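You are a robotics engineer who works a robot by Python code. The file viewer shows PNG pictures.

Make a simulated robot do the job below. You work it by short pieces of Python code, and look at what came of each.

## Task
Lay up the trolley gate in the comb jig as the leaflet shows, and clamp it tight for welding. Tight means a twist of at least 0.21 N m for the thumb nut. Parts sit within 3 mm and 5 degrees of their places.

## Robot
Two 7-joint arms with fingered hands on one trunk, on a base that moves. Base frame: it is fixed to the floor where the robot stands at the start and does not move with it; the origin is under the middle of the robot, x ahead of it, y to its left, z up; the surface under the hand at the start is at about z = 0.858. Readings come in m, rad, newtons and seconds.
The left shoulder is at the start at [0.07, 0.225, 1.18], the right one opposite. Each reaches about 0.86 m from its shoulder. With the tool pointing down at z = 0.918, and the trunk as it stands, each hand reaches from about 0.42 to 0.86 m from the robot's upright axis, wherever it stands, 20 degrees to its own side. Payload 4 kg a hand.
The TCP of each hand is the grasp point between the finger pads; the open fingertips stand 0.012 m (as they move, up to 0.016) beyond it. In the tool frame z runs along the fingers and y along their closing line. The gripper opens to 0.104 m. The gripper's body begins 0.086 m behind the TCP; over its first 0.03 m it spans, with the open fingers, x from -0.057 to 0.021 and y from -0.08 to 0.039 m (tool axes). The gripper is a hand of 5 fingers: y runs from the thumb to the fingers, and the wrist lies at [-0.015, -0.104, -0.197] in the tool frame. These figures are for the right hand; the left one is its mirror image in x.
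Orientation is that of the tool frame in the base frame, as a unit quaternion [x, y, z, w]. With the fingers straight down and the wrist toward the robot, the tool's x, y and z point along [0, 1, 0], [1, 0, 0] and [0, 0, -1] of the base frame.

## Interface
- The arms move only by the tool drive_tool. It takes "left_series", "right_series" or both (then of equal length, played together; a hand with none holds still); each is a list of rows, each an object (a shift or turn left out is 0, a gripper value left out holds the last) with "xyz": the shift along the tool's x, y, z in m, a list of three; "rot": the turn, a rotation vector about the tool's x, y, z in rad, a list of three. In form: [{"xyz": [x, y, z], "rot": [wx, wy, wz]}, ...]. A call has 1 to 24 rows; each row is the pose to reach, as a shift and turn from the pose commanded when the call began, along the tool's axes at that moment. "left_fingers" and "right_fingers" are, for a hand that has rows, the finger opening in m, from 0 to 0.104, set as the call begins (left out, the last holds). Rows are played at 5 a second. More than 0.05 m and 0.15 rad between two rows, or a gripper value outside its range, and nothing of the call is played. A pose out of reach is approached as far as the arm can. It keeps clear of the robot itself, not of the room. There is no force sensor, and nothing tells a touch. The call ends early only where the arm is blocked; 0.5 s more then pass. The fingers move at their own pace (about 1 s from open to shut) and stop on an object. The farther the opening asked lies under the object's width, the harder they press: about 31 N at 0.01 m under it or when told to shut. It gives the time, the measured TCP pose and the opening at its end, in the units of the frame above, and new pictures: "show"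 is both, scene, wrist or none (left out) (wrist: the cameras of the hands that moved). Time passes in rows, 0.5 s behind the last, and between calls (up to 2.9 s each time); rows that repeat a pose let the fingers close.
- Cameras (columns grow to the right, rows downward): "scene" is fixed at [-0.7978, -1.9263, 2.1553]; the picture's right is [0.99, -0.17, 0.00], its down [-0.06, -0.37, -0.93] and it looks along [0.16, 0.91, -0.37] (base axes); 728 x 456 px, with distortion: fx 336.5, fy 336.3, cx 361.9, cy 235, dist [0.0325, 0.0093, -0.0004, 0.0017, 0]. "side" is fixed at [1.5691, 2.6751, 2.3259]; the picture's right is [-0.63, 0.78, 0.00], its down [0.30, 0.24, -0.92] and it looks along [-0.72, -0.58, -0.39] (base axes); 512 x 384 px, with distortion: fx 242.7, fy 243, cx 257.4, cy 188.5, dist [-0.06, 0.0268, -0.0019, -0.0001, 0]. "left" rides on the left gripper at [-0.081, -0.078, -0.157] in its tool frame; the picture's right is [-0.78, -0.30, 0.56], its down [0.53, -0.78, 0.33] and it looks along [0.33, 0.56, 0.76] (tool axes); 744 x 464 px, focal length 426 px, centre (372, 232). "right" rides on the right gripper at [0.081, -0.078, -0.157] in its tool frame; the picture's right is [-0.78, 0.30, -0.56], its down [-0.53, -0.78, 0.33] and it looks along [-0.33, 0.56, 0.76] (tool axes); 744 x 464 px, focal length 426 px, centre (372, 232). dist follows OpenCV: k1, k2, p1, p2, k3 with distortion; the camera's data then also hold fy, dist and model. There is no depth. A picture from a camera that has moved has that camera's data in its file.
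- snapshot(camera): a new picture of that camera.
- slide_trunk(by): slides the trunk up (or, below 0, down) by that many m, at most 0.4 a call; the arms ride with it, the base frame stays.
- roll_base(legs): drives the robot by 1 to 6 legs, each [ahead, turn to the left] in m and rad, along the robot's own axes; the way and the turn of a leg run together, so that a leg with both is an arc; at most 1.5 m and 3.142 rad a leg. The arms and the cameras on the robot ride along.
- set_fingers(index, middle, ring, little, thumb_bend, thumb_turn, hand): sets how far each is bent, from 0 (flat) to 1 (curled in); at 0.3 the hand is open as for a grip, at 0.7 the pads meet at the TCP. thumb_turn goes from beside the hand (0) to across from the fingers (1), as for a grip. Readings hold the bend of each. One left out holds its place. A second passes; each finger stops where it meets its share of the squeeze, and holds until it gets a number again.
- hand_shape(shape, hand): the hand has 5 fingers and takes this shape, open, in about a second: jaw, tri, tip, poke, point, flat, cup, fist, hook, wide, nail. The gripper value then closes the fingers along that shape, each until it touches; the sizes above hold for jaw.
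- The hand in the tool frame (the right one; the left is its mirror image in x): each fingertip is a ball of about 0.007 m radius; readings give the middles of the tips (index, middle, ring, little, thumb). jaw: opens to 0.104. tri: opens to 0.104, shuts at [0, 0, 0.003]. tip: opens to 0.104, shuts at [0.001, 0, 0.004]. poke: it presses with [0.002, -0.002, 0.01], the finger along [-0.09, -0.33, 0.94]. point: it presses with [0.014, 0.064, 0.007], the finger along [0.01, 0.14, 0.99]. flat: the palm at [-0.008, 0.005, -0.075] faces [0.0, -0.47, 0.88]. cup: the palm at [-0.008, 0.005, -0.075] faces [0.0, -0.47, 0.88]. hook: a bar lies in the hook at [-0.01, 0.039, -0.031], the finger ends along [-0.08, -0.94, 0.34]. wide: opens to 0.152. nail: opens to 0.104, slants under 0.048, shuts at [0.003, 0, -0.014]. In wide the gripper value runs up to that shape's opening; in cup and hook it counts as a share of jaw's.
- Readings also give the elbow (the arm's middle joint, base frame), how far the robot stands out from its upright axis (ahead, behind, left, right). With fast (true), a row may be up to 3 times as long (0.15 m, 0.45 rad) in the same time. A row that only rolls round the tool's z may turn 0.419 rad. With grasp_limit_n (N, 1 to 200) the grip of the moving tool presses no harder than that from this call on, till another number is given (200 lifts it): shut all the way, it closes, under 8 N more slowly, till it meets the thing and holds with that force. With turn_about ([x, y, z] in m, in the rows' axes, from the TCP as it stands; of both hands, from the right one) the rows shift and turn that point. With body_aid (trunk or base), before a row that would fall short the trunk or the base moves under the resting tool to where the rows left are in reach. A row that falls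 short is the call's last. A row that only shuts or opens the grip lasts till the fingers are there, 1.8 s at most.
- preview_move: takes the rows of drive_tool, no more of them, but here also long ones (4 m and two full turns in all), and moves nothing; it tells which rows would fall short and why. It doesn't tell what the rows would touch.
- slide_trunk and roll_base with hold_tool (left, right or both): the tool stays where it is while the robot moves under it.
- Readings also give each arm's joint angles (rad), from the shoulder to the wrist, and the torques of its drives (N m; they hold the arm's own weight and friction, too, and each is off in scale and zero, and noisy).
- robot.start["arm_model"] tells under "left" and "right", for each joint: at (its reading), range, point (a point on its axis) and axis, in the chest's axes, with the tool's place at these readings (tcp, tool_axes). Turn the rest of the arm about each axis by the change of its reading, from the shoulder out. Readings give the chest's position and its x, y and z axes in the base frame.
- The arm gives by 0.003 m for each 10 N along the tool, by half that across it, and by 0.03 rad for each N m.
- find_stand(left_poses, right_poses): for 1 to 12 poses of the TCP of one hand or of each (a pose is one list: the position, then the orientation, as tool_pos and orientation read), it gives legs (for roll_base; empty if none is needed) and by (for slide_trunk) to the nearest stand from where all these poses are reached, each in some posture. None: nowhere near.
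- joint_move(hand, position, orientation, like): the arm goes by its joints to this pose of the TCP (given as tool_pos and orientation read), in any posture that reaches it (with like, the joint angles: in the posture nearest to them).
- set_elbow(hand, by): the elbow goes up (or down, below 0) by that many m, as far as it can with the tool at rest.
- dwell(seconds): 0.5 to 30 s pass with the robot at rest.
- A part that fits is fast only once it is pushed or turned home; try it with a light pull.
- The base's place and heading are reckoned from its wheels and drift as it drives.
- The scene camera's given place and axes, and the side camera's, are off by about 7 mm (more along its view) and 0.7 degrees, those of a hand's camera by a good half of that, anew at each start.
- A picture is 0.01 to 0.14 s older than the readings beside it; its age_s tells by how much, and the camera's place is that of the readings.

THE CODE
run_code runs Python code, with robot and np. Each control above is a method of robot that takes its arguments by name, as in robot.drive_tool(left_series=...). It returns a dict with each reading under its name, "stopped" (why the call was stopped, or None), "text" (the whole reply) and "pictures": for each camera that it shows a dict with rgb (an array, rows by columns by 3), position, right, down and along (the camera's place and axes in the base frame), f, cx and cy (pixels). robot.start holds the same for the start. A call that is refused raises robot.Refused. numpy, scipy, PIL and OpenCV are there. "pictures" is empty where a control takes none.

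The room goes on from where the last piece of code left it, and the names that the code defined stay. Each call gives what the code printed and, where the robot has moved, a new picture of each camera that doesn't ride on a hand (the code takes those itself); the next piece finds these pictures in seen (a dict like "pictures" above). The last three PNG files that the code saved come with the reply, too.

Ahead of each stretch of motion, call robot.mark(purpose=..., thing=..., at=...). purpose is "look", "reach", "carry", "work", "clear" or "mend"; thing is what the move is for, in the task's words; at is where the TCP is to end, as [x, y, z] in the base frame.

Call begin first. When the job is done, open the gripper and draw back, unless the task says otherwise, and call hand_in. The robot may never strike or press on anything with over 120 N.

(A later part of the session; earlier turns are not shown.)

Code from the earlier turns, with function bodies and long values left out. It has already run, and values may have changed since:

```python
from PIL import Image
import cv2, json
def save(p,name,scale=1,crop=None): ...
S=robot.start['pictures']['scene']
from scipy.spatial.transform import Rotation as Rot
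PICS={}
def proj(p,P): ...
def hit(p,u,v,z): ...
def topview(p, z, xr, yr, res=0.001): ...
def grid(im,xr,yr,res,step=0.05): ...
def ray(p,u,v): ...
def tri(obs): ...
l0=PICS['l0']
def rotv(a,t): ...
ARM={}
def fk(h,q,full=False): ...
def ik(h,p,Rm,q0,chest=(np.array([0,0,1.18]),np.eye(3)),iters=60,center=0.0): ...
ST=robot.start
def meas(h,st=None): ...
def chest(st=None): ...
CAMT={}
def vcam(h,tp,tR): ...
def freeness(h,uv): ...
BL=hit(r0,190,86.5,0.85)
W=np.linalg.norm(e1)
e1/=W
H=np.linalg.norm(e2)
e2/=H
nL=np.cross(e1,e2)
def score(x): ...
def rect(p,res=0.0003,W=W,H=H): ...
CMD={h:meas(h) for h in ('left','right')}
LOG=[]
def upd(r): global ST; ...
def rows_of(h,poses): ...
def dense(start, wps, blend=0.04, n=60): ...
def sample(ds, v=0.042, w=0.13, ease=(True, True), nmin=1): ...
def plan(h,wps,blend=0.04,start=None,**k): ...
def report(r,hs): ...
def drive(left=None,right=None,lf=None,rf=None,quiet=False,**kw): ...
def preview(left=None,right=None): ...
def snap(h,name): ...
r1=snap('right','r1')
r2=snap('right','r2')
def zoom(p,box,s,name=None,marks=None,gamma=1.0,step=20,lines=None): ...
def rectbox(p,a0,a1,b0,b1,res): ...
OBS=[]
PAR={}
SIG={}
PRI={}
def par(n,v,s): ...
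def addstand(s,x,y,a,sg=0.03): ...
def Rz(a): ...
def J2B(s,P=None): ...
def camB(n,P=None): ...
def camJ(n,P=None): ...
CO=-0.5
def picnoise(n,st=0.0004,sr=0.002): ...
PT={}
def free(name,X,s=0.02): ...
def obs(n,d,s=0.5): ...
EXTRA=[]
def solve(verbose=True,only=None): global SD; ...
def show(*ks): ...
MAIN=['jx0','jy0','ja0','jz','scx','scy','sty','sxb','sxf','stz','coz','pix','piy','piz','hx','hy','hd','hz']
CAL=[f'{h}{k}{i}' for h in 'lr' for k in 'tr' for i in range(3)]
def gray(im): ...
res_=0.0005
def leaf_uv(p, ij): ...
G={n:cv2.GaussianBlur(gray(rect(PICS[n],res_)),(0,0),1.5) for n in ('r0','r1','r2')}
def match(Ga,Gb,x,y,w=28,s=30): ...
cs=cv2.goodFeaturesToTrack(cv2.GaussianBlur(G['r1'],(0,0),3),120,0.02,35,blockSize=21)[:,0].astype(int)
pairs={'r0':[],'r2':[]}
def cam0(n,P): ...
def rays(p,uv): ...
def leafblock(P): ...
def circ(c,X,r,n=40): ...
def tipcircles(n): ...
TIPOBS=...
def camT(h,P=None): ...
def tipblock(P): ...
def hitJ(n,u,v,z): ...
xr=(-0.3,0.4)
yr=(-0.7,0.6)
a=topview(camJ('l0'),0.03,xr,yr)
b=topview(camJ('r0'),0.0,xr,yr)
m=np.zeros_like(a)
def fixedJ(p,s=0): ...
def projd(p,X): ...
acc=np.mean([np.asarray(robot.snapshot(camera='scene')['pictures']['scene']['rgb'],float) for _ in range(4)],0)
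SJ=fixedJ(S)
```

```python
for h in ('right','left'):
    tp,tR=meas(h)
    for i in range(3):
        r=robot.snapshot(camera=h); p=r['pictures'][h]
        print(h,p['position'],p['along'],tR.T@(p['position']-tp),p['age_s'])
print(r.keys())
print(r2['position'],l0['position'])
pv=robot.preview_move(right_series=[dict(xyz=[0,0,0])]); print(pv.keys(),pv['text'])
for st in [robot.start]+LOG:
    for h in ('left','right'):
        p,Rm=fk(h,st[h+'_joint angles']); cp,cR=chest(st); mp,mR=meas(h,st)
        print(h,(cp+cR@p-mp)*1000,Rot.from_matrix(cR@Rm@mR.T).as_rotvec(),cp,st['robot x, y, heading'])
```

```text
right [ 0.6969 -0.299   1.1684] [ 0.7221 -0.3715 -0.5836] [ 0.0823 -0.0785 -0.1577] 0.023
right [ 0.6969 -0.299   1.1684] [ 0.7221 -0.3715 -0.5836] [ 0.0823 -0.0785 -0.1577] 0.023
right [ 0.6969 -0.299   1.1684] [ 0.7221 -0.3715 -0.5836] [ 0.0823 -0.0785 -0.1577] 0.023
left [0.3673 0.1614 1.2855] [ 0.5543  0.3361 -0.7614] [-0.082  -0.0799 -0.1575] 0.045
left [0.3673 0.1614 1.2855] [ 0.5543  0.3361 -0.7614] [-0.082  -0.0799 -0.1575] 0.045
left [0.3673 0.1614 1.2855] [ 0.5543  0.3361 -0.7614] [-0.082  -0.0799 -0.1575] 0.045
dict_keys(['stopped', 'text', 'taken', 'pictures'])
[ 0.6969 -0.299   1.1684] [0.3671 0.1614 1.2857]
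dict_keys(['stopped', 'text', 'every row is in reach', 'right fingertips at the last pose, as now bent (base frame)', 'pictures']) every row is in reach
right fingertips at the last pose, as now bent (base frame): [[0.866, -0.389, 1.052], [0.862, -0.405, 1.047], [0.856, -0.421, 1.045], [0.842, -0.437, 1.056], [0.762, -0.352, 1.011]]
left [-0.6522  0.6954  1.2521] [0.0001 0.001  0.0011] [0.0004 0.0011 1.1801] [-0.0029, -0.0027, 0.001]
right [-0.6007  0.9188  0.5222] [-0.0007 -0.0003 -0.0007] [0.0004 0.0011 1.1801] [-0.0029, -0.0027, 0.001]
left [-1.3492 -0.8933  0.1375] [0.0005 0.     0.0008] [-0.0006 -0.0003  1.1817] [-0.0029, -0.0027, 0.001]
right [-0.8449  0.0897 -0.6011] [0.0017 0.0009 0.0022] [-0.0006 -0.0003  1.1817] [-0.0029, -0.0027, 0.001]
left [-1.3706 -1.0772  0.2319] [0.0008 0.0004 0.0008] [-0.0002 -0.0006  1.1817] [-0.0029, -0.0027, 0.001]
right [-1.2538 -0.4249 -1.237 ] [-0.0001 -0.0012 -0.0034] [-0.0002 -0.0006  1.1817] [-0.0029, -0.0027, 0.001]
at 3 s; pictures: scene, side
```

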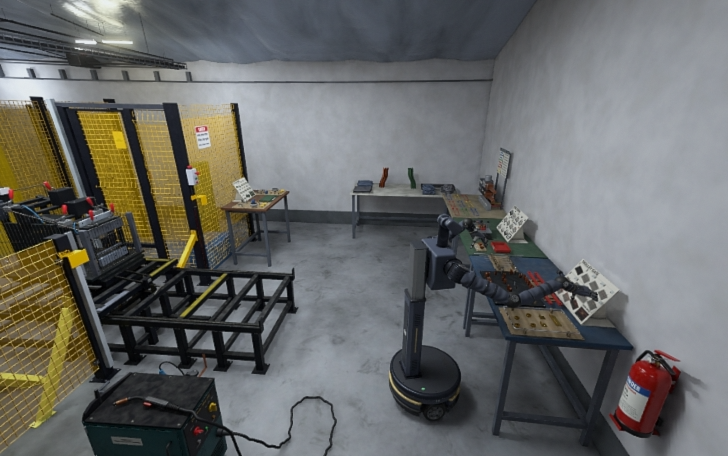

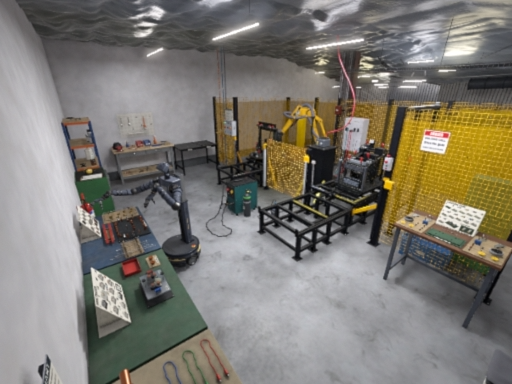

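```python
MIR=np.diag([-1.,1,1])
def mount_avg():
    cs=[];Ms=[]
    for n,p in PICS.items():
        tp,tR=meas(p['hand'],p['st']); c=tR.T@(p['position']-tp); M=tR.T@np.stack([p['right'],p['down'],p['along']],1)
        if p['hand']=='left': c=MIR@c; M=MIR@M@MIR
        if np.linalg.norm(c-[0.081,-0.078,-0.157])<0.005: cs.append(c); Ms.append(M)
    c=np.clip(np.mean(cs,0),[0.0805,-0.0785,-0.1575],[0.0815,-0.0775,-0.1565]); M=Rot.from_matrix(Ms).mean().as_matrix()
    CAMT['right']=(c,M); CAMT['left']=(MIR@c,MIR@M@MIR)
    for n in PICS: PICS[n].pop('tool',None)
mount_avg(); print(CAMT['right'])
def tool0(n):
    p=PICS[n]
    if 'tool' not in p:
        h=p['hand']; tp,tR=meas(h,p['st']); c,M=CAMT[h]
        R2=Rot.from_matrix(np.stack([p['right'],p['down'],p['along']],1)@M.T).as_matrix()
        Rm=Rot.from_matrix([tR,R2]).mean().as_matrix(); p2=p['position']-R2@c
        p['tool']=((tp+p2)/2,Rm)
    return p['tool']
def toolB(n,P=None):
    P=P or PAR; tp,tR=tool0(n)
    if f'{n}_t0' in P:
        tp=tp+np.array([P[f'{n}_t{i}'] for i in range(3)]); tR=Rot.from_rotvec([P[f'{n}_r{i}'] for i in range(3)]).as_matrix()@tR
    return tp,tR
def camB(n,P=None):
    P=P or PAR; tp,tR=toolB(n,P); c=camT(PICS[n]['hand'],P)
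    return tp+tR@c['position'],tR@np.stack([c['right'],c['down'],c['along']],1)
def toolJ(n,P=None):
    tp,tR=toolB(n,P); o,Rj=J2B(PICS[n]['stand'],P); return Rj.T@(tp-o),Rj.T@tR
def picnoise(n,st=0.0005,sr=0.0013):
    if f'{n}_t0' not in PAR:
        for i in range(3): par(f'{n}_t{i}',0.,st); par(f'{n}_r{i}',0.,sr)
for n in PICS:
    for i in range(3): SIG[f'{n}_t{i}']=0.0005; SIG[f'{n}_r{i}']=0.0013
solve(); print(tipblock(PAR)); show(*MAIN); show(*CAL)
D=np.radians
RD=np.array([[0,1,0],[1,0,0],[0,0,-1.]]).T
def Rt(psi,tilt=0,roll=0):   # degrees; tilt>0: fingers lean toward tool +y (wrist lower), roll about tool y
    return Rz(D(psi))@RD@Rot.from_rotvec([-D(tilt),0,0]).as_matrix()@Rot.from_rotvec([0,D(roll),0]).as_matrix()
print(Rt(0,20)[:,2])
QN=np.array([0.9,0.7,-0.5,1.6,0.8,-1.2,0.6])
def chestJ(bx,by,th,z=1.18): return np.array([bx,by,z-PAR['jz']]),Rz(D(th))
def margin(h,q):
    lo,hi=ARM[h]['rng'].T; m=np.minimum(q-lo,hi-q); m[3]=min(m[3],q[3]-0.25); return m.min()
def reach(h,p,Rm,ch,q0=None):
    q,ep,er=ik(h,p,Rm,QN if q0 is None else q0,ch,iters=40,center=0.15)
    return (margin(h,q) if ep<0.002 and er<0.01 else -1-ep),q
import time; t=time.time()
for stand in ((-0.592,-0.237,-25),(-0.592,-0.237,-40),(-0.53,-0.27,-30),(-0.52,-0.1,-40),(-0.52,-0.1,-25)):
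  for z in (1.18,):
    ch=chestJ(*stand,z)
    print(stand,z,'L',[ (ps,tl,round(reach('left',[0.228,-0.44,0.023],Rt(ps,tl),ch)[0],2)) for ps,tl in ((0,15),(0,0),(0,-20),(-180,-30))],'R',[(ps,tl,round(reach('right',[-0.128,-0.38,0.023],Rt(ps,tl),ch)[0],2)) for ps,tl in ((0,15),(0,0),(0,-20))])
for stand in ((-0.592,-0.237,25),(-0.592,-0.237,40),(-0.55,-0.1,10),(-0.55,-0.1,25),(-0.55,0,0),(-0.55,0,15)):
  for z in (1.18,):
    ch=chestJ(*stand,z)
    print(stand,z,'L',[ (ps,tl,round(reach('left',[0.035,0.178,0.026],Rt(ps,tl),ch)[0],2)) for ps,tl in ((90,15),(90,0),(90,-20),(-90,-30))],'R',[(ps,tl,round(reach('right',[-0.03,-0.178,0.026],Rt(ps,tl),ch)[0],2)) for ps,tl in ((90,15),(90,0),(90,-20))])
print(time.time()-t)
```

```text
(array([ 0.0815, -0.0785, -0.1575]), array([[-0.776 , -0.5347, -0.3345],
       [ 0.2959, -0.7771,  0.5555],
       [-0.557 ,  0.3321,  0.7612]]))
l0 n 14 rms 0.48 []
r0 n 7 rms 0.53 []
[-0.3882 -0.3097  0.1666 -0.3675  0.1733  0.5796  0.0343  0.2447 -0.1005 -0.2671  0.1322 -0.2566]
jx0=634.1±2.0, jy0=72.8±0.9, ja0=-266.6±2.8, jz=870.3±3.5, scx=153.5±0.9, scy=231.0±1.5, sty=214.0±1.2, sxb=98.5±1.0, sxf=3.3±0.7, stz=59.0±1.5, coz=33.1±1.5, pix=40.6±0.9, piy=22.5±0.3, piz=39.4±1.1, hx=-128.9±4.2, hy=67.8±1.8, hd=8.9±0.3, hz=33.9±10.5
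lt0=3.1±0.8, lt1=-1.7±0.9, lt2=0.7±1.7, lr0=1.2±3.4, lr1=6.8±3.1, lr2=1.4±3.0, rt0=0.2±0.6, rt1=-3.1±0.7, rt2=-1.7±1.7, rr0=3.8±2.6, rr1=3.7±2.2, rr2=1.1±2.5
[ 0.342   0.     -0.9397]
(-0.592, -0.237, -25) 1.18 L [(0, 15, np.float64(0.1)), (0, 0, np.float64(-1.03)), (0, -20, np.float64(-1.08)), (-180, -30, np.float64(-1.11))] R [(0, 15, np.float64(0.49)), (0, 0, np.float64(0.44)), (0, -20, np.float64(0.32))]
(-0.592, -0.237, -40) 1.18 L [(0, 15, np.float64(0.76)), (0, 0, np.float64(0.48)), (0, -20, np.float64(-1.03)), (-180, -30, np.float64(-1.06))] R [(0, 15, np.float64(0.41)), (0, 0, np.float64(0.33)), (0, -20, np.float64(0.19))]
(-0.53, -0.27, -30) 1.18 L [(0, 15, np.float64(0.67)), (0, 0, np.float64(0.62)), (0, -20, np.float64(-0.05)), (-180, -30, np.float64(-1.03))] R [(0, 15, np.float64(0.37)), (0, 0, np.float64(0.33)), (0, -20, np.float64(0.25))]
(-0.52, -0.1, -40) 1.18 L [(0, 15, np.float64(0.45)), (0, 0, np.float64(-0.06)), (0, -20, np.float64(-1.05)), (-180, -30, np.float64(-1.08))] R [(0, 15, np.float64(0.45)), (0, 0, np.float64(0.58)), (0, -20, np.float64(0.38))]
(-0.52, -0.1, -25) 1.18 L [(0, 15, np.float64(-1.04)), (0, 0, np.float64(-1.06)), (0, -20, np.float64(-1.1)), (-180, -30, np.float64(-1.13))] R [(0, 15, np.float64(0.24)), (0, 0, np.float64(0.35)), (0, -20, np.float64(0.33))]
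(-0.592, -0.237, 25) 1.18 L [(90, 15, np.float64(-1.01)), (90, 0, np.float64(-1.01)), (90, -20, np.float64(-1.02)), (-90, -30, np.float64(-1.05))] R [(90, 15, np.float64(0.77)), (90, 0, np.float64(0.74)), (90, -20, np.float64(0.46))]
(-0.592, -0.237, 40) 1.18 L [(90, 15, np.float64(-1.06)), (90, 0, np.float64(-1.05)), (90, -20, np.float64(-1.09)), (-90, -30, np.float64(-1.11))] R [(90, 15, np.float64(0.59)), (90, 0, np.float64(0.58)), (90, -20, np.float64(0.53))]
(-0.55, -0.1, 10) 1.18 L [(90, 15, np.float64(0.02)), (90, 0, np.float64(0.01)), (90, -20, np.float64(0.03)), (-90, -30, np.float64(0.36))] R [(90, 15, np.float64(0.78)), (90, 0, np.float64(0.66)), (90, -20, np.float64(0.44))]
(-0.55, -0.1, 25) 1.18 L [(90, 15, np.float64(0.0)), (90, 0, np.float64(0.11)), (90, -20, np.float64(0.15)), (-90, -30, np.float64(0.14))] R [(90, 15, np.float64(0.59)), (90, 0, np.float64(0.54)), (90, -20, np.float64(0.51))]
(-0.55, 0, 0) 1.18 L [(90, 15, np.float64(0.0)), (90, 0, np.float64(0.0)), (90, -20, np.float64(0.03)), (-90, -30, np.float64(0.35))] R [(90, 15, np.float64(0.61)), (90, 0, np.float64(0.55)), (90, -20, np.float64(0.41))]
(-0.55, 0, 15) 1.18 L [(90, 15, np.float64(-1.01)), (90, 0, np.float64(-1.01)), (90, -20, np.float64(0.03)), (-90, -30, np.float64(0.41))] R [(90, 15, np.float64(0.77)), (90, 0, np.float64(0.7)), (90, -20, np.float64(0.48))]
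1.4292867183685303
at 3 s; pictures: none, as the robot has not moved
```

```python
outA=[]
for bx in (-0.48,-0.52,-0.56):
  for by in (-0.2,-0.28,-0.36):
    for th in (-25,-35,-45,-55):
      for z in (1.12,1.22):
        ch=chestJ(bx,by,th,z)
        l=max((reach('left',[0.228,-0.38,0.023],Rt(-180,tl),ch)[0],tl) for tl in (-30,-42))
        if l[0]<0.05: continue
        r=max((reach('right',[-0.128,-0.44,0.023],Rt(0,tl),ch)[0],tl) for tl in (0,-20))
        outA.append((round(min(l[0],r[0]),2),bx,by,th,z,round(l[0],2),l[1],round(r[0],2),r[1]))
for o in sorted(outA,reverse=True)[:12]: print([float(v) for v in o])
print('mixed')
for stand in ((-0.592,-0.237,-20),(-0.592,-0.237,-30),(-0.592,-0.237,-40),(-0.52,-0.05,-30),(-0.52,-0.05,-40)):
    ch=chestJ(*stand,1.18)
    print(stand,'L',[(tl,float(round(reach('left',[0.15,-0.29,0.023],Rt(-90,tl),ch)[0],2))) for tl in (0,-15)],'R',[(tl,float(round(reach('right',[-0.128,-0.45,0.023],Rt(0,tl),ch)[0],2))) for tl in (0,-15)])
for stand in ((-0.592,-0.237,25),(-0.55,-0.1,10),(-0.52,0,0),(-0.52,0,15),(-0.55,0.05,10)):
    ch=chestJ(*stand,1.18)
    print(stand,'L',[(tl,float(round(reach('left',[-0.115,0.105,0.026],Rt(0,tl),ch)[0],2))) for tl in (0,-15)],'R',[(tl,float(round(reach('right',[0.045,-0.178,0.026],Rt(90,tl),ch)[0],2))) for tl in (0,-15)],
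      'rack',[(y,tl,float(round(reach('left',[0.04,y,0.035],Rt(-90,tl),ch)[0],2))) for y in (0.52,0.4) for tl in (0,-15)],'slot7',float(round(reach('left',[0.0,-0.135,0.035],Rt(-90,0),ch)[0],2)))
```

```text
[0.49, -0.52, -0.2, -45.0, 1.22, 0.49, -42.0, 0.58, 0.0]
[0.48, -0.52, -0.28, -35.0, 1.22, 0.49, -42.0, 0.48, 0.0]
[0.47, -0.48, -0.2, -55.0, 1.22, 0.47, -42.0, 0.49, 0.0]
[0.46, -0.48, -0.2, -45.0, 1.22, 0.46, -42.0, 0.53, 0.0]
[0.46, -0.48, -0.28, -45.0, 1.22, 0.46, -42.0, 0.49, 0.0]
[0.44, -0.56, -0.28, -35.0, 1.22, 0.44, -42.0, 0.52, 0.0]
[0.43, -0.52, -0.28, -45.0, 1.22, 0.48, -42.0, 0.43, 0.0]
[0.43, -0.56, -0.2, -45.0, 1.22, 0.43, -42.0, 0.49, 0.0]
[0.4, -0.52, -0.2, -55.0, 1.22, 0.49, -42.0, 0.4, 0.0]
[0.4, -0.52, -0.28, -25.0, 1.22, 0.41, -42.0, 0.4, 0.0]
[0.39, -0.48, -0.2, -35.0, 1.22, 0.49, -42.0, 0.39, 0.0]
[0.39, -0.48, -0.28, -35.0, 1.22, 0.46, -42.0, 0.39, 0.0]
mixed
(-0.592, -0.237, -20) L [(0, 0.14), (-15, -1.01)] R [(0, 0.49), (-15, 0.36)]
(-0.592, -0.237, -30) L [(0, 0.59), (-15, 0.5)] R [(0, 0.54), (-15, 0.41)]
(-0.592, -0.237, -40) L [(0, 0.65), (-15, 0.53)] R [(0, 0.47), (-15, 0.36)]
(-0.52, -0.05, -30) L [(0, 0.62), (-15, 0.34)] R [(0, 0.58), (-15, 0.5)]
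(-0.52, -0.05, -40) L [(0, 0.77), (-15, 0.6)] R [(0, 0.72), (-15, 0.52)]
(-0.592, -0.237, 25) L [(0, 0.67), (-15, 0.49)] R [(0, 0.69), (-15, 0.53)] rack [(0.52, 0, -1.25), (0.52, -15, -1.22), (0.4, 0, -1.17), (0.4, -15, -1.16)] slot7 -0.08
(-0.55, -0.1, 10) L [(0, 0.27), (-15, 0.3)] R [(0, 0.61), (-15, 0.48)] rack [(0.52, 0, -1.11), (0.52, -15, -1.08), (0.4, 0, -1.05), (0.4, -15, -1.02)] slot7 0.4
(-0.52, 0, 0) L [(0, 0.11), (-15, 0.13)] R [(0, 0.52), (-15, 0.44)] rack [(0.52, 0, -1.01), (0.52, -15, 0.24), (0.4, 0, 0.27), (0.4, -15, 0.31)] slot7 0.45
(-0.52, 0, 15) L [(0, 0.22), (-15, 0.18)] R [(0, 0.62), (-15, 0.49)] rack [(0.52, 0, -1.05), (0.52, -15, -1.02), (0.4, 0, 0.23), (0.4, -15, 0.32)] slot7 0.07
(-0.55, 0.05, 10) L [(0, 0.19), (-15, 0.17)] R [(0, 0.49), (-15, 0.43)] rack [(0.52, 0, -1.03), (0.52, -15, -1.0), (0.4, 0, 0.31), (0.4, -15, 0.34)] slot7 -1.0
at 3 s; pictures: none, as the robot has not moved
```

```python
TASKS=[('left',[-0.115,0.105,0.026],0,(0,)),('right',[0.045,-0.178,0.026],90,(0,)),('left',[0.04,0.52,0.035],-90,(-10,)),('left',[0.0,-0.135,0.035],-90,(0,)),
('left',[0.06,-0.09,0.035],-90,(0,)),('left',[0.003,0,0.026],0,(-10,)),('right',[0.15,-0.385,0.005],0,(0,)),('right',[0.08,-0.45,0.005],0,(0,)),('right',[-0.14,0.068,0.04],0,(0,)),('right',[-0.14,-0.068,0.04],0,(0,)),
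('right',[0.245,0,0.03],0,(0,)),('right',[0.098,0.214,0.06],70,(0,)),('right',[0.0,-0.47,0.0],30,(0,))]
out=[]
for bx in (-0.51,-0.54,-0.57):
  for by in (-0.02,0.03,0.08):
    for th in (-10,0,10):
        ms=[]
        for h,p,ps,tls in TASKS:
            ms.append(max(reach(h,p,Rt(ps,tl),chestJ(bx,by,th,z))[0] for tl in tls for z in (1.13,1.22,1.31)))
        out.append((min(ms),bx,by,th,np.round(ms,2)))
for o in sorted(out,key=lambda o:-o[0])[:8]: print(o[1:4],o[4])
```

```text
(-0.51, 0.03, 0) [0.35 0.67 0.3  0.38 0.41 0.48 0.97 1.06 0.24 0.23 0.39 0.21 1.05]
(-0.54, 0.08, 0) [0.42 0.6  0.33 0.19 0.18 0.38 0.77 0.87 0.32 0.25 0.32 0.29 0.82]
(-0.51, 0.08, 0) [0.37 0.62 0.48 0.24 0.27 0.41 0.84 0.99 0.28 0.18 0.51 0.36 0.95]
(-0.51, 0.03, 10) [0.47 0.74 0.17 0.14 0.12 0.36 1.06 1.07 0.18 0.13 0.66 0.49 0.87]
(-0.54, 0.03, 0) [0.43 0.65 0.24 0.34 0.34 0.51 0.83 1.01 0.29 0.3  0.09 0.11 0.98]
(-0.51, 0.08, -10) [0.33 0.59 0.53 0.48 0.54 0.42 0.73 0.84 0.34 0.29 0.1  0.07 0.82]
(-0.51, -0.02, 0) [0.29 0.72 0.16 0.51 0.54 0.49 0.95 1.09 0.22 0.31 0.24 0.02 1.12]
(-0.51, 0.08, 10) [ 0.43  0.69  0.33  0.   -1.    0.23  0.99  1.09  0.24  0.08  0.77  0.62  0.82]
at 3 s; pictures: none, as the robot has not moved
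```

```python
STAND=0
def toB(p,Rm=None,s=None):
    o,Rj=J2B(STAND if s is None else s); return (o+Rj@np.asarray(p,float),Rj@Rm) if Rm is not None else o+Rj@np.asarray(p,float)
def toJ(p,Rm=None,s=None):
    o,Rj=J2B(STAND if s is None else s); return (Rj.T@(np.asarray(p,float)-o),Rj.T@Rm) if Rm is not None else Rj.T@(np.asarray(p,float)-o)
def snap(h,name):
    p=robot.snapshot(camera=h)['pictures'][h]
    p['st']={k:v for k,v in ST.items() if k!='pictures'}; p['hand']=h; p['stand']=STAND; p['cmd']=CMD[h]
    PICS[name]=p
    return p
def mark(purpose,thing,pJ): robot.mark(purpose=purpose,thing=thing,at=[round(float(v),4) for v in toB(pJ)])
def sim(h,poses,q=None,ch=None):
    q=np.array(ST[h+'_joint angles']) if q is None else q; ms=[]
    for p,Rm in poses:
        q,ep,er=ik(h,p,Rm,q,ch or chest(),iters=25,center=0.1); ms.append(margin(h,q) if ep<0.002 and er<0.01 else -1-ep)
    return np.round(ms,2),q.round(2)
TURN=D(-45)
Lpre=toB([0.13,-0.285,0.15],Rt(-90,5)); Rpre=toB([-0.135,-0.45,0.15],Rt(0,5))
unturn=lambda x:(Rz(-TURN)@x[0],Rz(-TURN)@x[1])
Lp,Rp=unturn(Lpre),unturn(Rpre)
print(Lp[0],Rp[0],toJ(Lp[0]),toJ(Rp[0]))
pl,pr=sample([dense(CMD['left'],[Lp]),dense(CMD['right'],[Rp])])
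print(len(pl),sim('left',pl),sim('right',pr))
print(preview(left=pl,right=pr))
```

```text
[0.6511 0.3168 1.0203] [0.5028 0.0421 1.0203] [-0.0478  0.2399  0.15  ] [-0.1186 -0.0642  0.15  ]
14 (array([0.19, 0.33, 0.38, 0.45, 0.52, 0.6 , 0.69, 0.76, 0.77, 0.76, 0.74, 0.69, 0.65, 0.63]), array([ 1.31,  0.81, -0.94,  1.06,  1.76, -1.38, -0.89])) (array([0.81, 0.98, 0.96, 0.9 , 0.84, 0.78, 0.73, 0.68, 0.63, 0.59, 0.55, 0.53, 0.52, 0.53]), array([ 1.33,  0.36, -1.23,  1.97,  0.84, -1.47,  0.95]))
every row is in reach
left fingertips at the last pose, as now bent (base frame): [[0.674, 0.263, 1.023], [0.689, 0.271, 1.022], [0.704, 0.278, 1.026], [0.715, 0.29, 1.045], [0.621, 0.367, 1.014]]
right fingertips at the last pose, as now bent (base frame): [[0.55, 0.076, 1.022], [0.559, 0.062, 1.022], [0.567, 0.047, 1.026], [0.571, 0.032, 1.044], [0.451, 0.013, 1.013]]
at 3 s; pictures: scene, side
```

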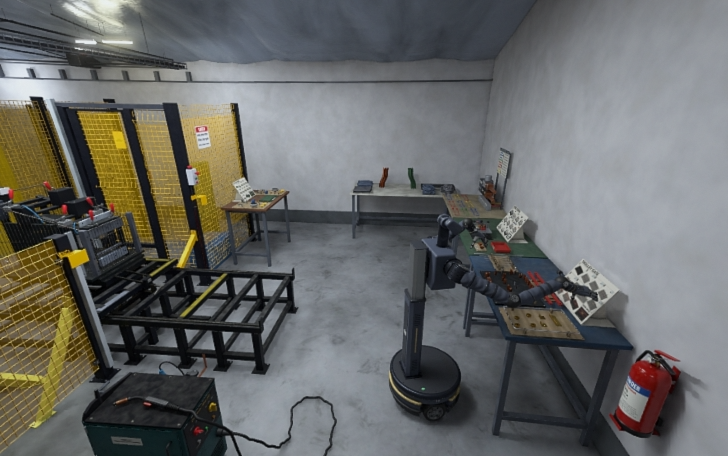

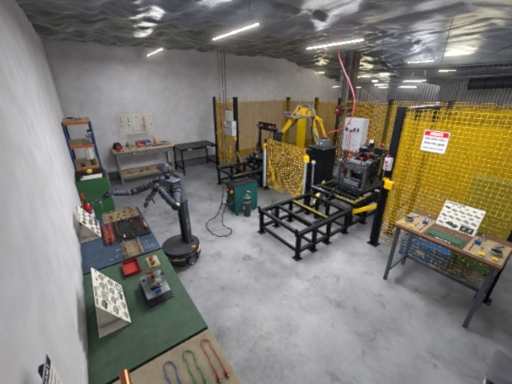

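```python
mark('reach','frame',[0.155,-0.29,0.023])
upd(robot.hand_shape(shape='tri',hand='left')); upd(robot.hand_shape(shape='tri',hand='right'))
print(ST['left_fingertips'],ST['left_bend'])
drive(left=pl,right=pr,lf=0.035,rf=0.035)
l1=snap('left','l1'); r3=snap('right','r3')
for h in ('left','right'): print(ST[h+'_fingertips'],ST[h+'_bend'])
def allmarks(n,keys=None):
    c=camJ(n); ks=[k for k in (keys or PT)]; X=np.array([PT[k](PAR) for k in ks]); uv=proj(c,X)
    ok=((X-c['position'])@c['along']>0.03)&(uv[:,0]>0)&(uv[:,0]<744)&(uv[:,1]>0)&(uv[:,1]<464)
    return {k:u for k,u,o in zip(ks,uv,ok) if o}
for n,f in (('l1','a.png'),('r3','b.png')): zoom(PICS[n],(0,0,744,464),2.1,f,marks=list(allmarks(n).values()),gamma=0.8,step=50)
```

```text
[[-0.0096, 0.0581, 0.0026], [0.0089, 0.0589, 0.004], [0.0252, -0.0076, -0.0547], [0.035, -0.0092, -0.0605], [0.0006, -0.0594, 0.0024]] [0.31, 0.3, 0.95, 0.96, 0.3, 0.97]
left t 8.4 pos [0.6516 0.3159 1.0221] err mm [ 0.5 -0.9  1.8] rot err [-0.002  0.     0.006] gap 0.0362 q [1.183, 0.714, -0.613, 1.063, 1.52, -1.525, -0.866] stopped None
right t 8.4 pos [0.5035 0.0408 1.0235] err mm [ 0.7 -1.3  3.2] rot err [ 0.    -0.001  0.004] gap 0.0358 q [1.115, 0.258, -0.974, 1.97, 0.702, -1.66, 0.768] stopped None
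[[-0.0087, 0.0246, 0.0045], [0.0095, 0.0248, 0.0031], [0.0252, -0.0076, -0.0547], [0.0371, -0.0074, -0.0621], [0.0006, -0.0242, 0.0024]] [0.56, 0.57, 0.95, 0.96, 0.55, 1.0]
[[0.0093, 0.0247, 0.0045], [-0.009, 0.0235, 0.0021], [-0.0249, -0.007, -0.0551], [-0.0357, -0.0083, -0.0615], [0.0003, -0.0249, 0.0033]] [0.56, 0.57, 0.95, 0.96, 0.55, 1.0]
at 8 s; pictures: scene, side, a.png, b.png
```

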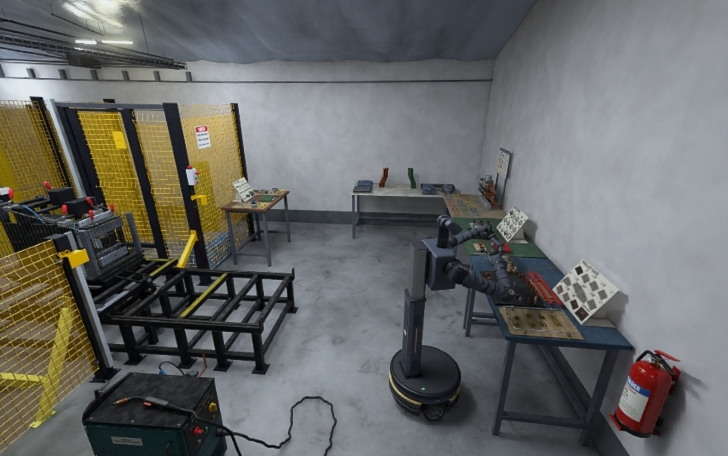

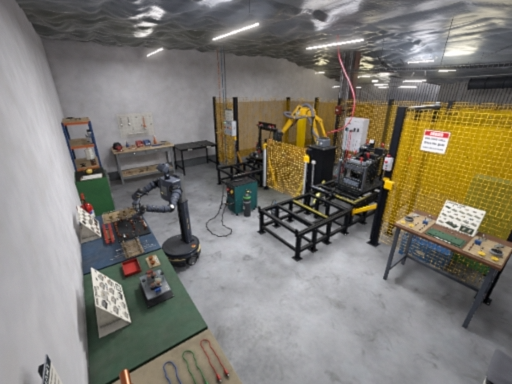

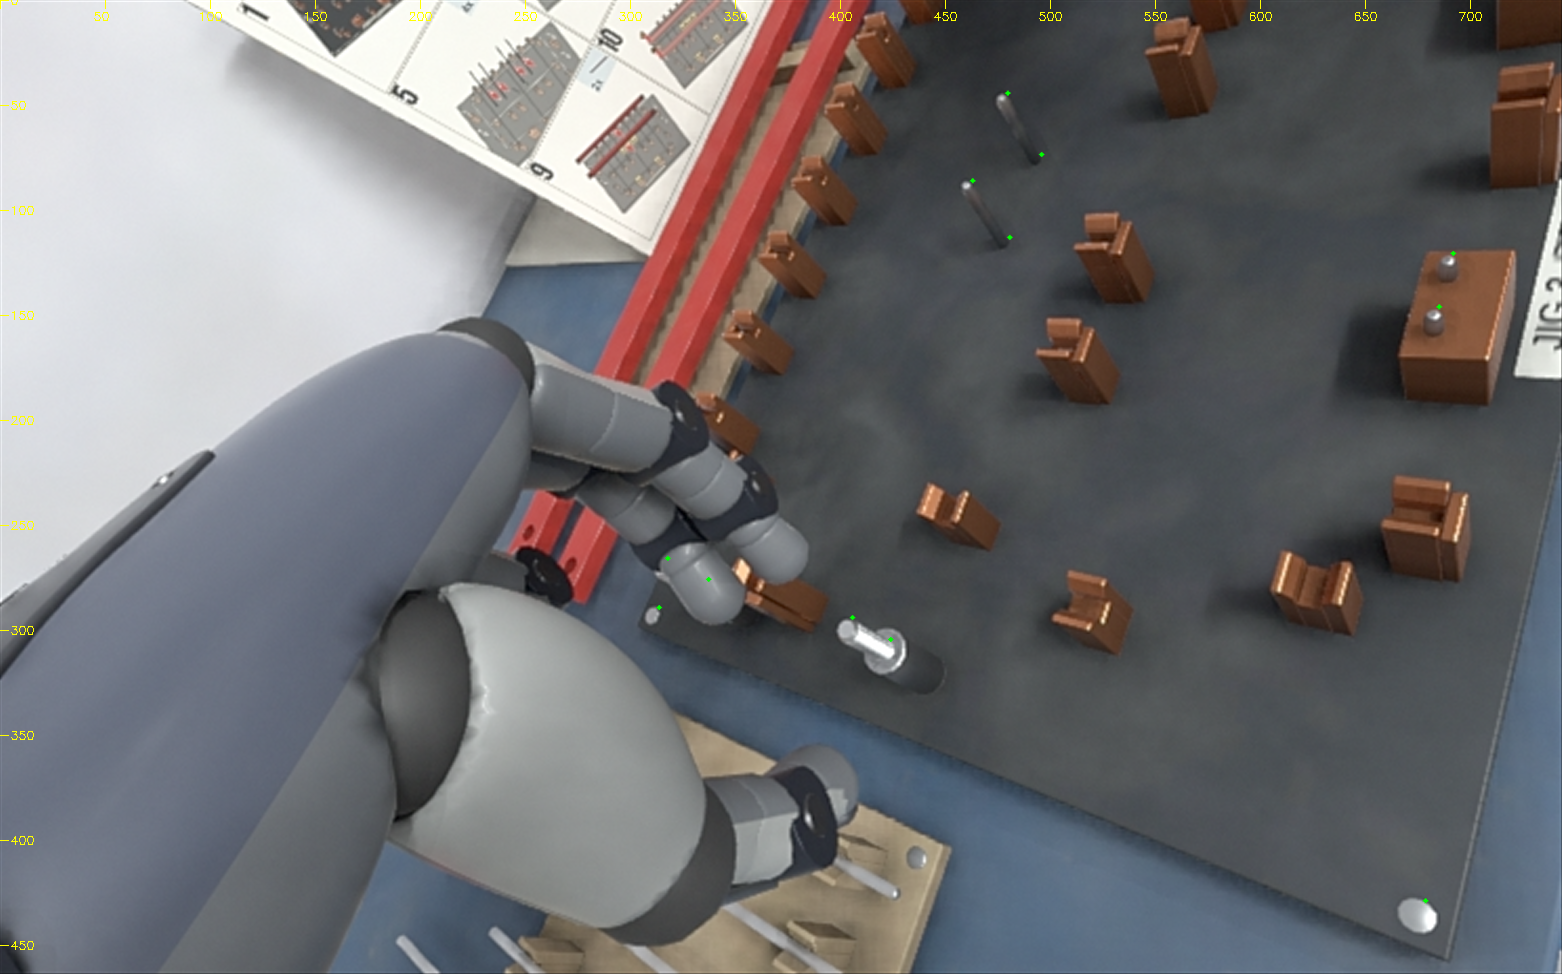

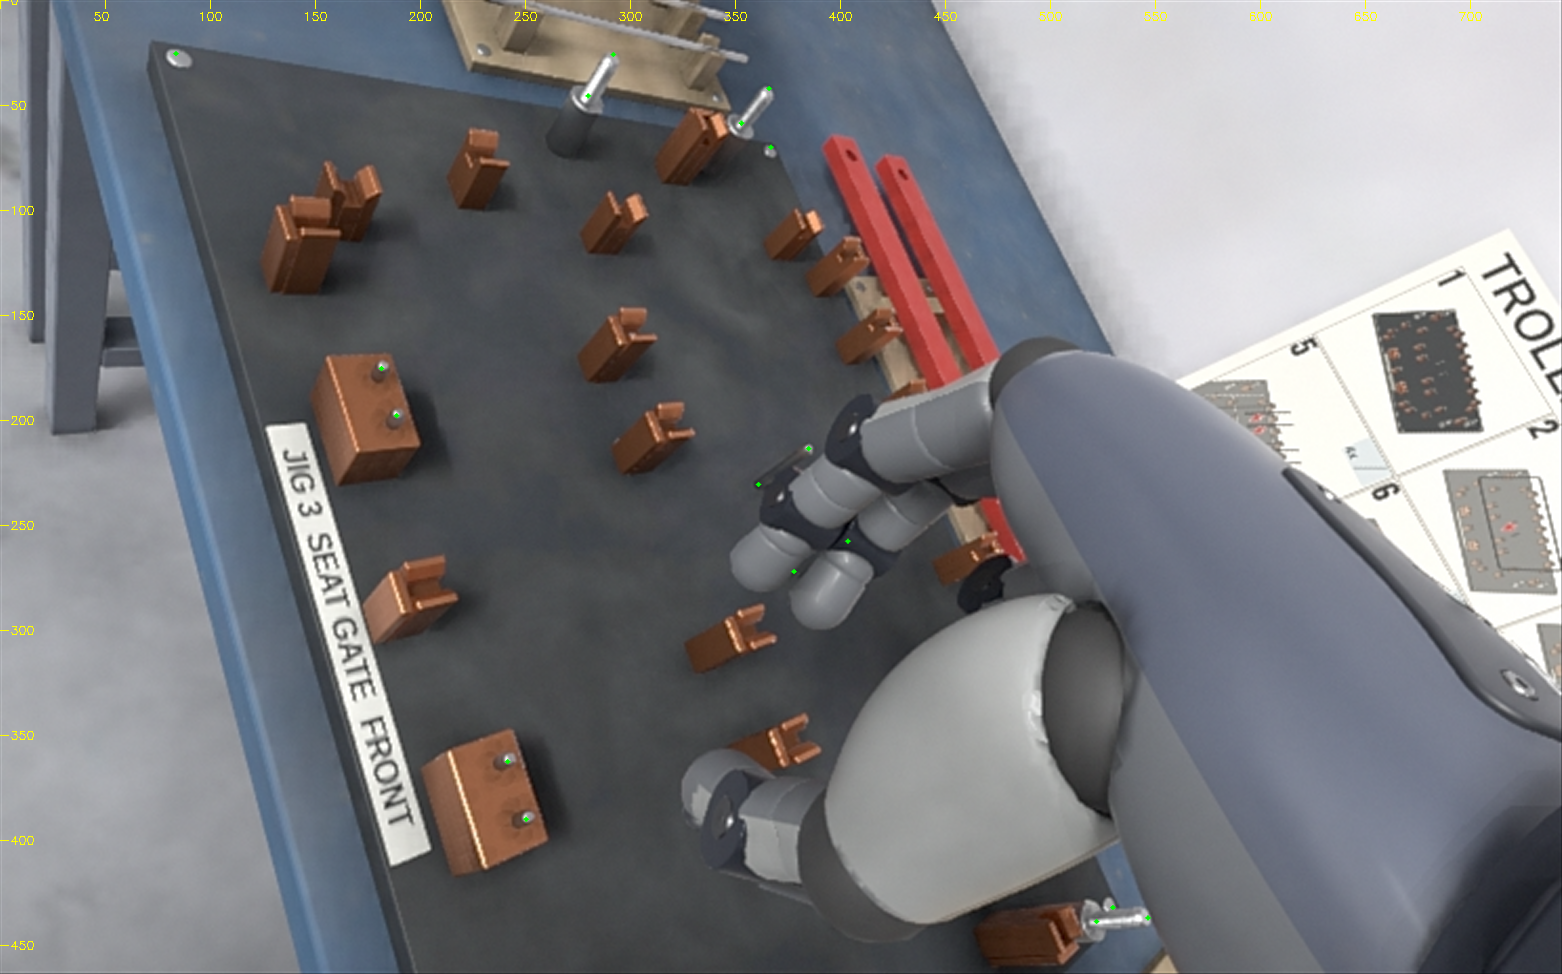

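```python
def tiles(items,name,w=16,s=8,cols=6,gamma=0.8,markit=False):
    # items: (pic, label, (u,v))
    ims=[]
    for n,k,uv in items:
        u,v=int(round(uv[0])),int(round(uv[1]))
        im=zoom(PICS[n],(u-w,v-w,u+w,v+w),s,gamma=gamma,step=0,marks=[uv] if markit else None)
        for d in range(-15,16,5):
            if abs(d)>=w: continue
            c=(w+d)*s; l=12 if d==0 else 6
            for a,b in (((c,0),(c,l)),((0,c),(l,c)),((c,2*w*s-1),(c,2*w*s-1-l)),((2*w*s-1,c),(2*w*s-1-l,c))): cv2.line(im,a,b,(255,255,0),1)
        cv2.putText(im,f'{n} {k} {u},{v}',(14,26),0,0.45,(0,255,255),1)
        ims.append(im)
    while len(ims)%cols: ims.append(np.zeros_like(ims[0]))
    Image.fromarray(np.vstack([np.hstack(ims[i:i+cols]) for i in range(0,len(ims),cols)])).save(name)
    global TIL; TIL=dict(items=[(n,k,int(round(uv[0])),int(round(uv[1]))) for n,k,uv in items],w=w,s=s,cols=cols)
def fromtile(x,y,T=None):
    T=T or TIL; W_=2*T['w']*T['s']; i=int(y//W_)*T['cols']+int(x//W_); n,k,u,v=T['items'][i]
    return n,k,(u-T['w']+(x%W_)/T['s'],v-T['w']+(y%W_)/T['s'])
def take(pts,s=0.5):
    for p in pts:
        n,k,uv=fromtile(p[0],p[1]); obs(n,{k:uv+(p[2] if len(p)>2 else s,)})
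it=[('l1',k,u) for k,u in allmarks('l1').items() if k not in('studBL','colBL')]+[('r3',k,u) for k,u in allmarks('r3').items() if k not in ('pinR','pinbR')]
tiles(it,'a.png')
```

```text
at 8 s; pictures: a.png
```

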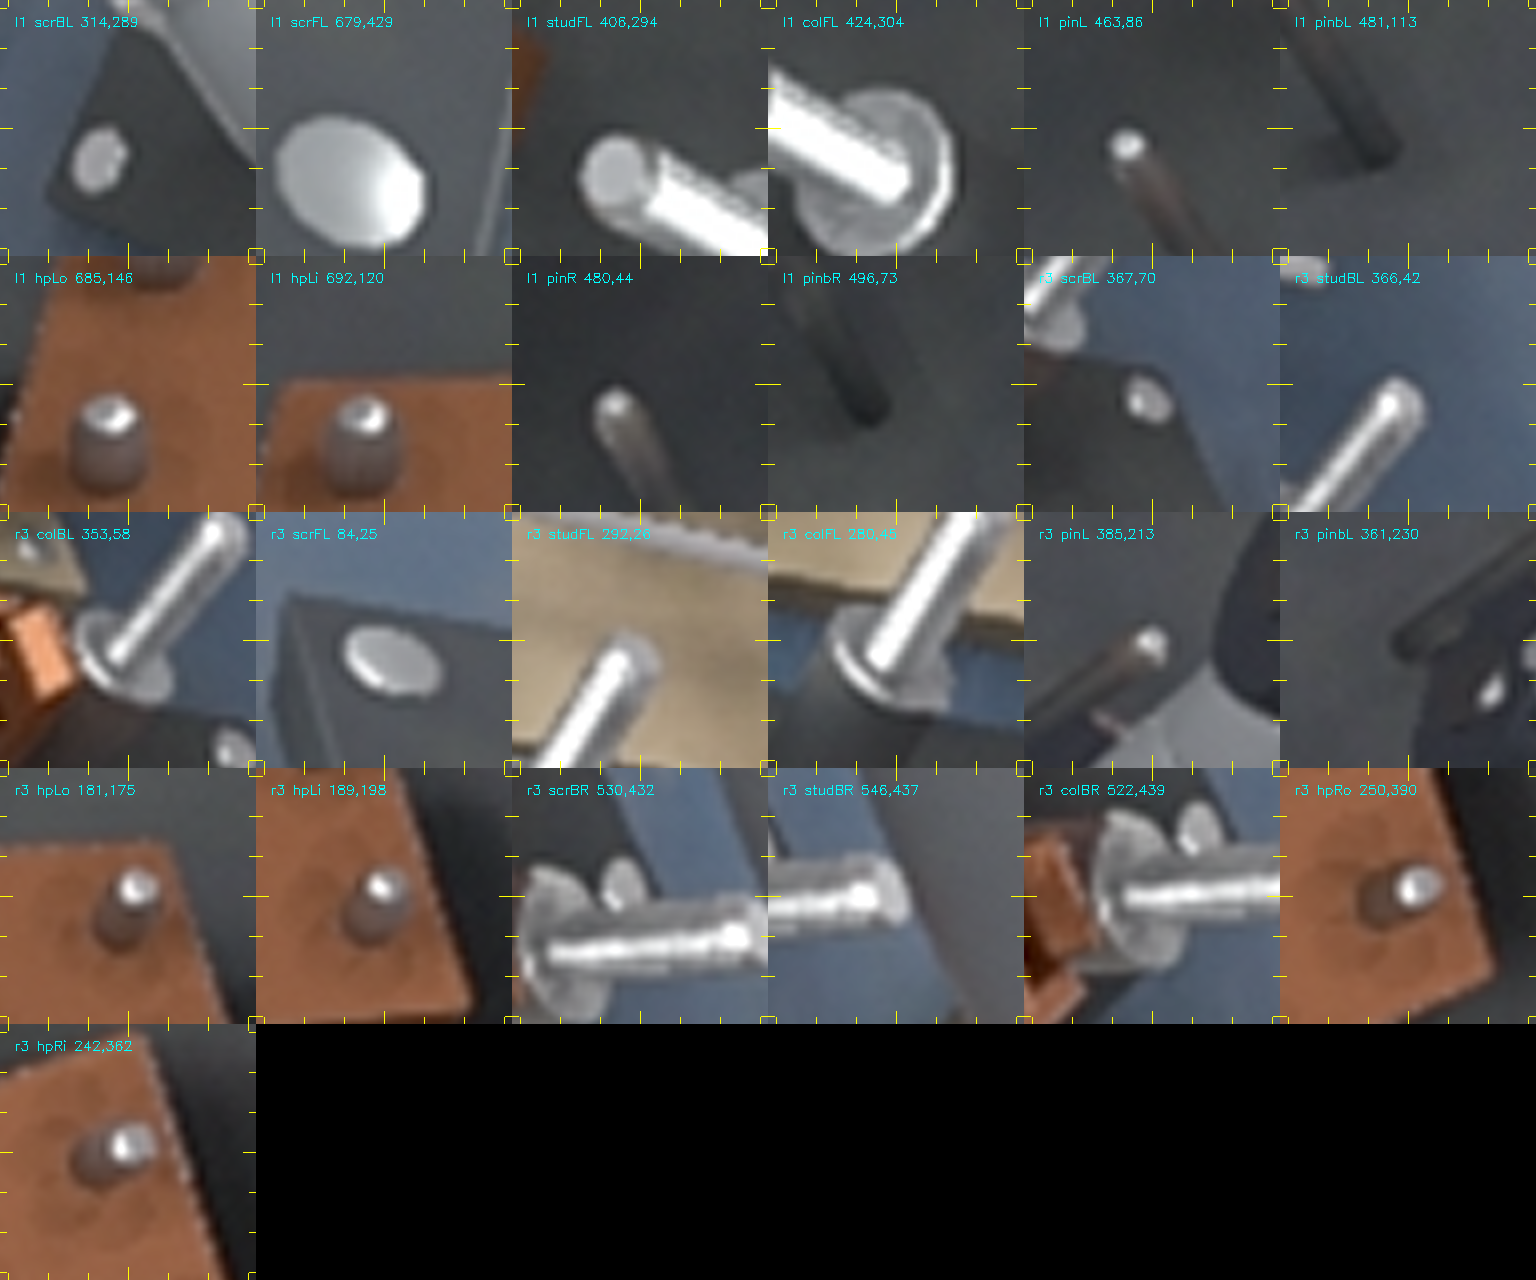

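```python
take([(99,160),(350,181,0.7),(616,172),(872,171,0.7),(1126,143),(1381,153,1),(107,411),(363,411),(615,402),(870,411,1),(1149,400),(1401,395,0.7),
(124,656,0.7),(393,661),(637,653,0.7),(888,656,0.7),(1152,641),(1412,643,1),(140,885),(386,885),(622,886,0.7),(890,888,0.7),(1138,889,0.7),(1424,885),(137,1142)])
solve(); show(*MAIN); show(*CAL)
def tipcircles(n):
    p=PICS[n]; c=camT(p['hand'])
    return [circ(c,np.array(t),0.007) for t in p['st'][p['hand']+'_fingertips']]
a=zoom(r3,(310,230,450,410),5,gamma=0.7,lines=tipcircles('r3')); b=zoom(l1,(294,230,434,410),5,gamma=0.7,lines=tipcircles('l1'))
Image.fromarray(np.hstack([a,b])).save('a.png')
zoom(l1,(420,90,744,330),4.8,'b.png',gamma=0.75)
zoom(r3,(110,40,430,330),4.8,'c.png',gamma=0.75);
```

```text
l0 n 14 rms 0.57 []
r0 n 7 rms 0.59 []
l1 n 10 rms 0.43 []
r3 n 15 rms 0.52 []
jx0=637.9±0.8, jy0=73.2±0.4, ja0=-268.8±1.4, jz=867.2±1.1, scx=154.4±0.4, scy=232.1±0.5, sty=215.1±0.4, sxb=98.6±0.5, sxf=2.7±0.4, stz=58.2±0.8, coz=32.1±0.8, pix=40.0±0.5, piy=22.6±0.2, piz=40.5±0.6, hx=-130.4±0.4, hy=67.9±0.2, hd=9.0±0.1, hz=35.9±0.8
lt0=1.8±0.6, lt1=-1.7±0.6, lt2=4.5±1.0, lr0=2.8±2.1, lr1=10.8±2.0, lr2=1.2±1.8, rt0=-0.2±0.5, rt1=-3.0±0.5, rt2=-0.4±0.9, rr0=5.4±1.7, rr1=5.8±1.6, rr2=3.7±1.3
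at 8 s; pictures: a.png, b.png, c.png
```

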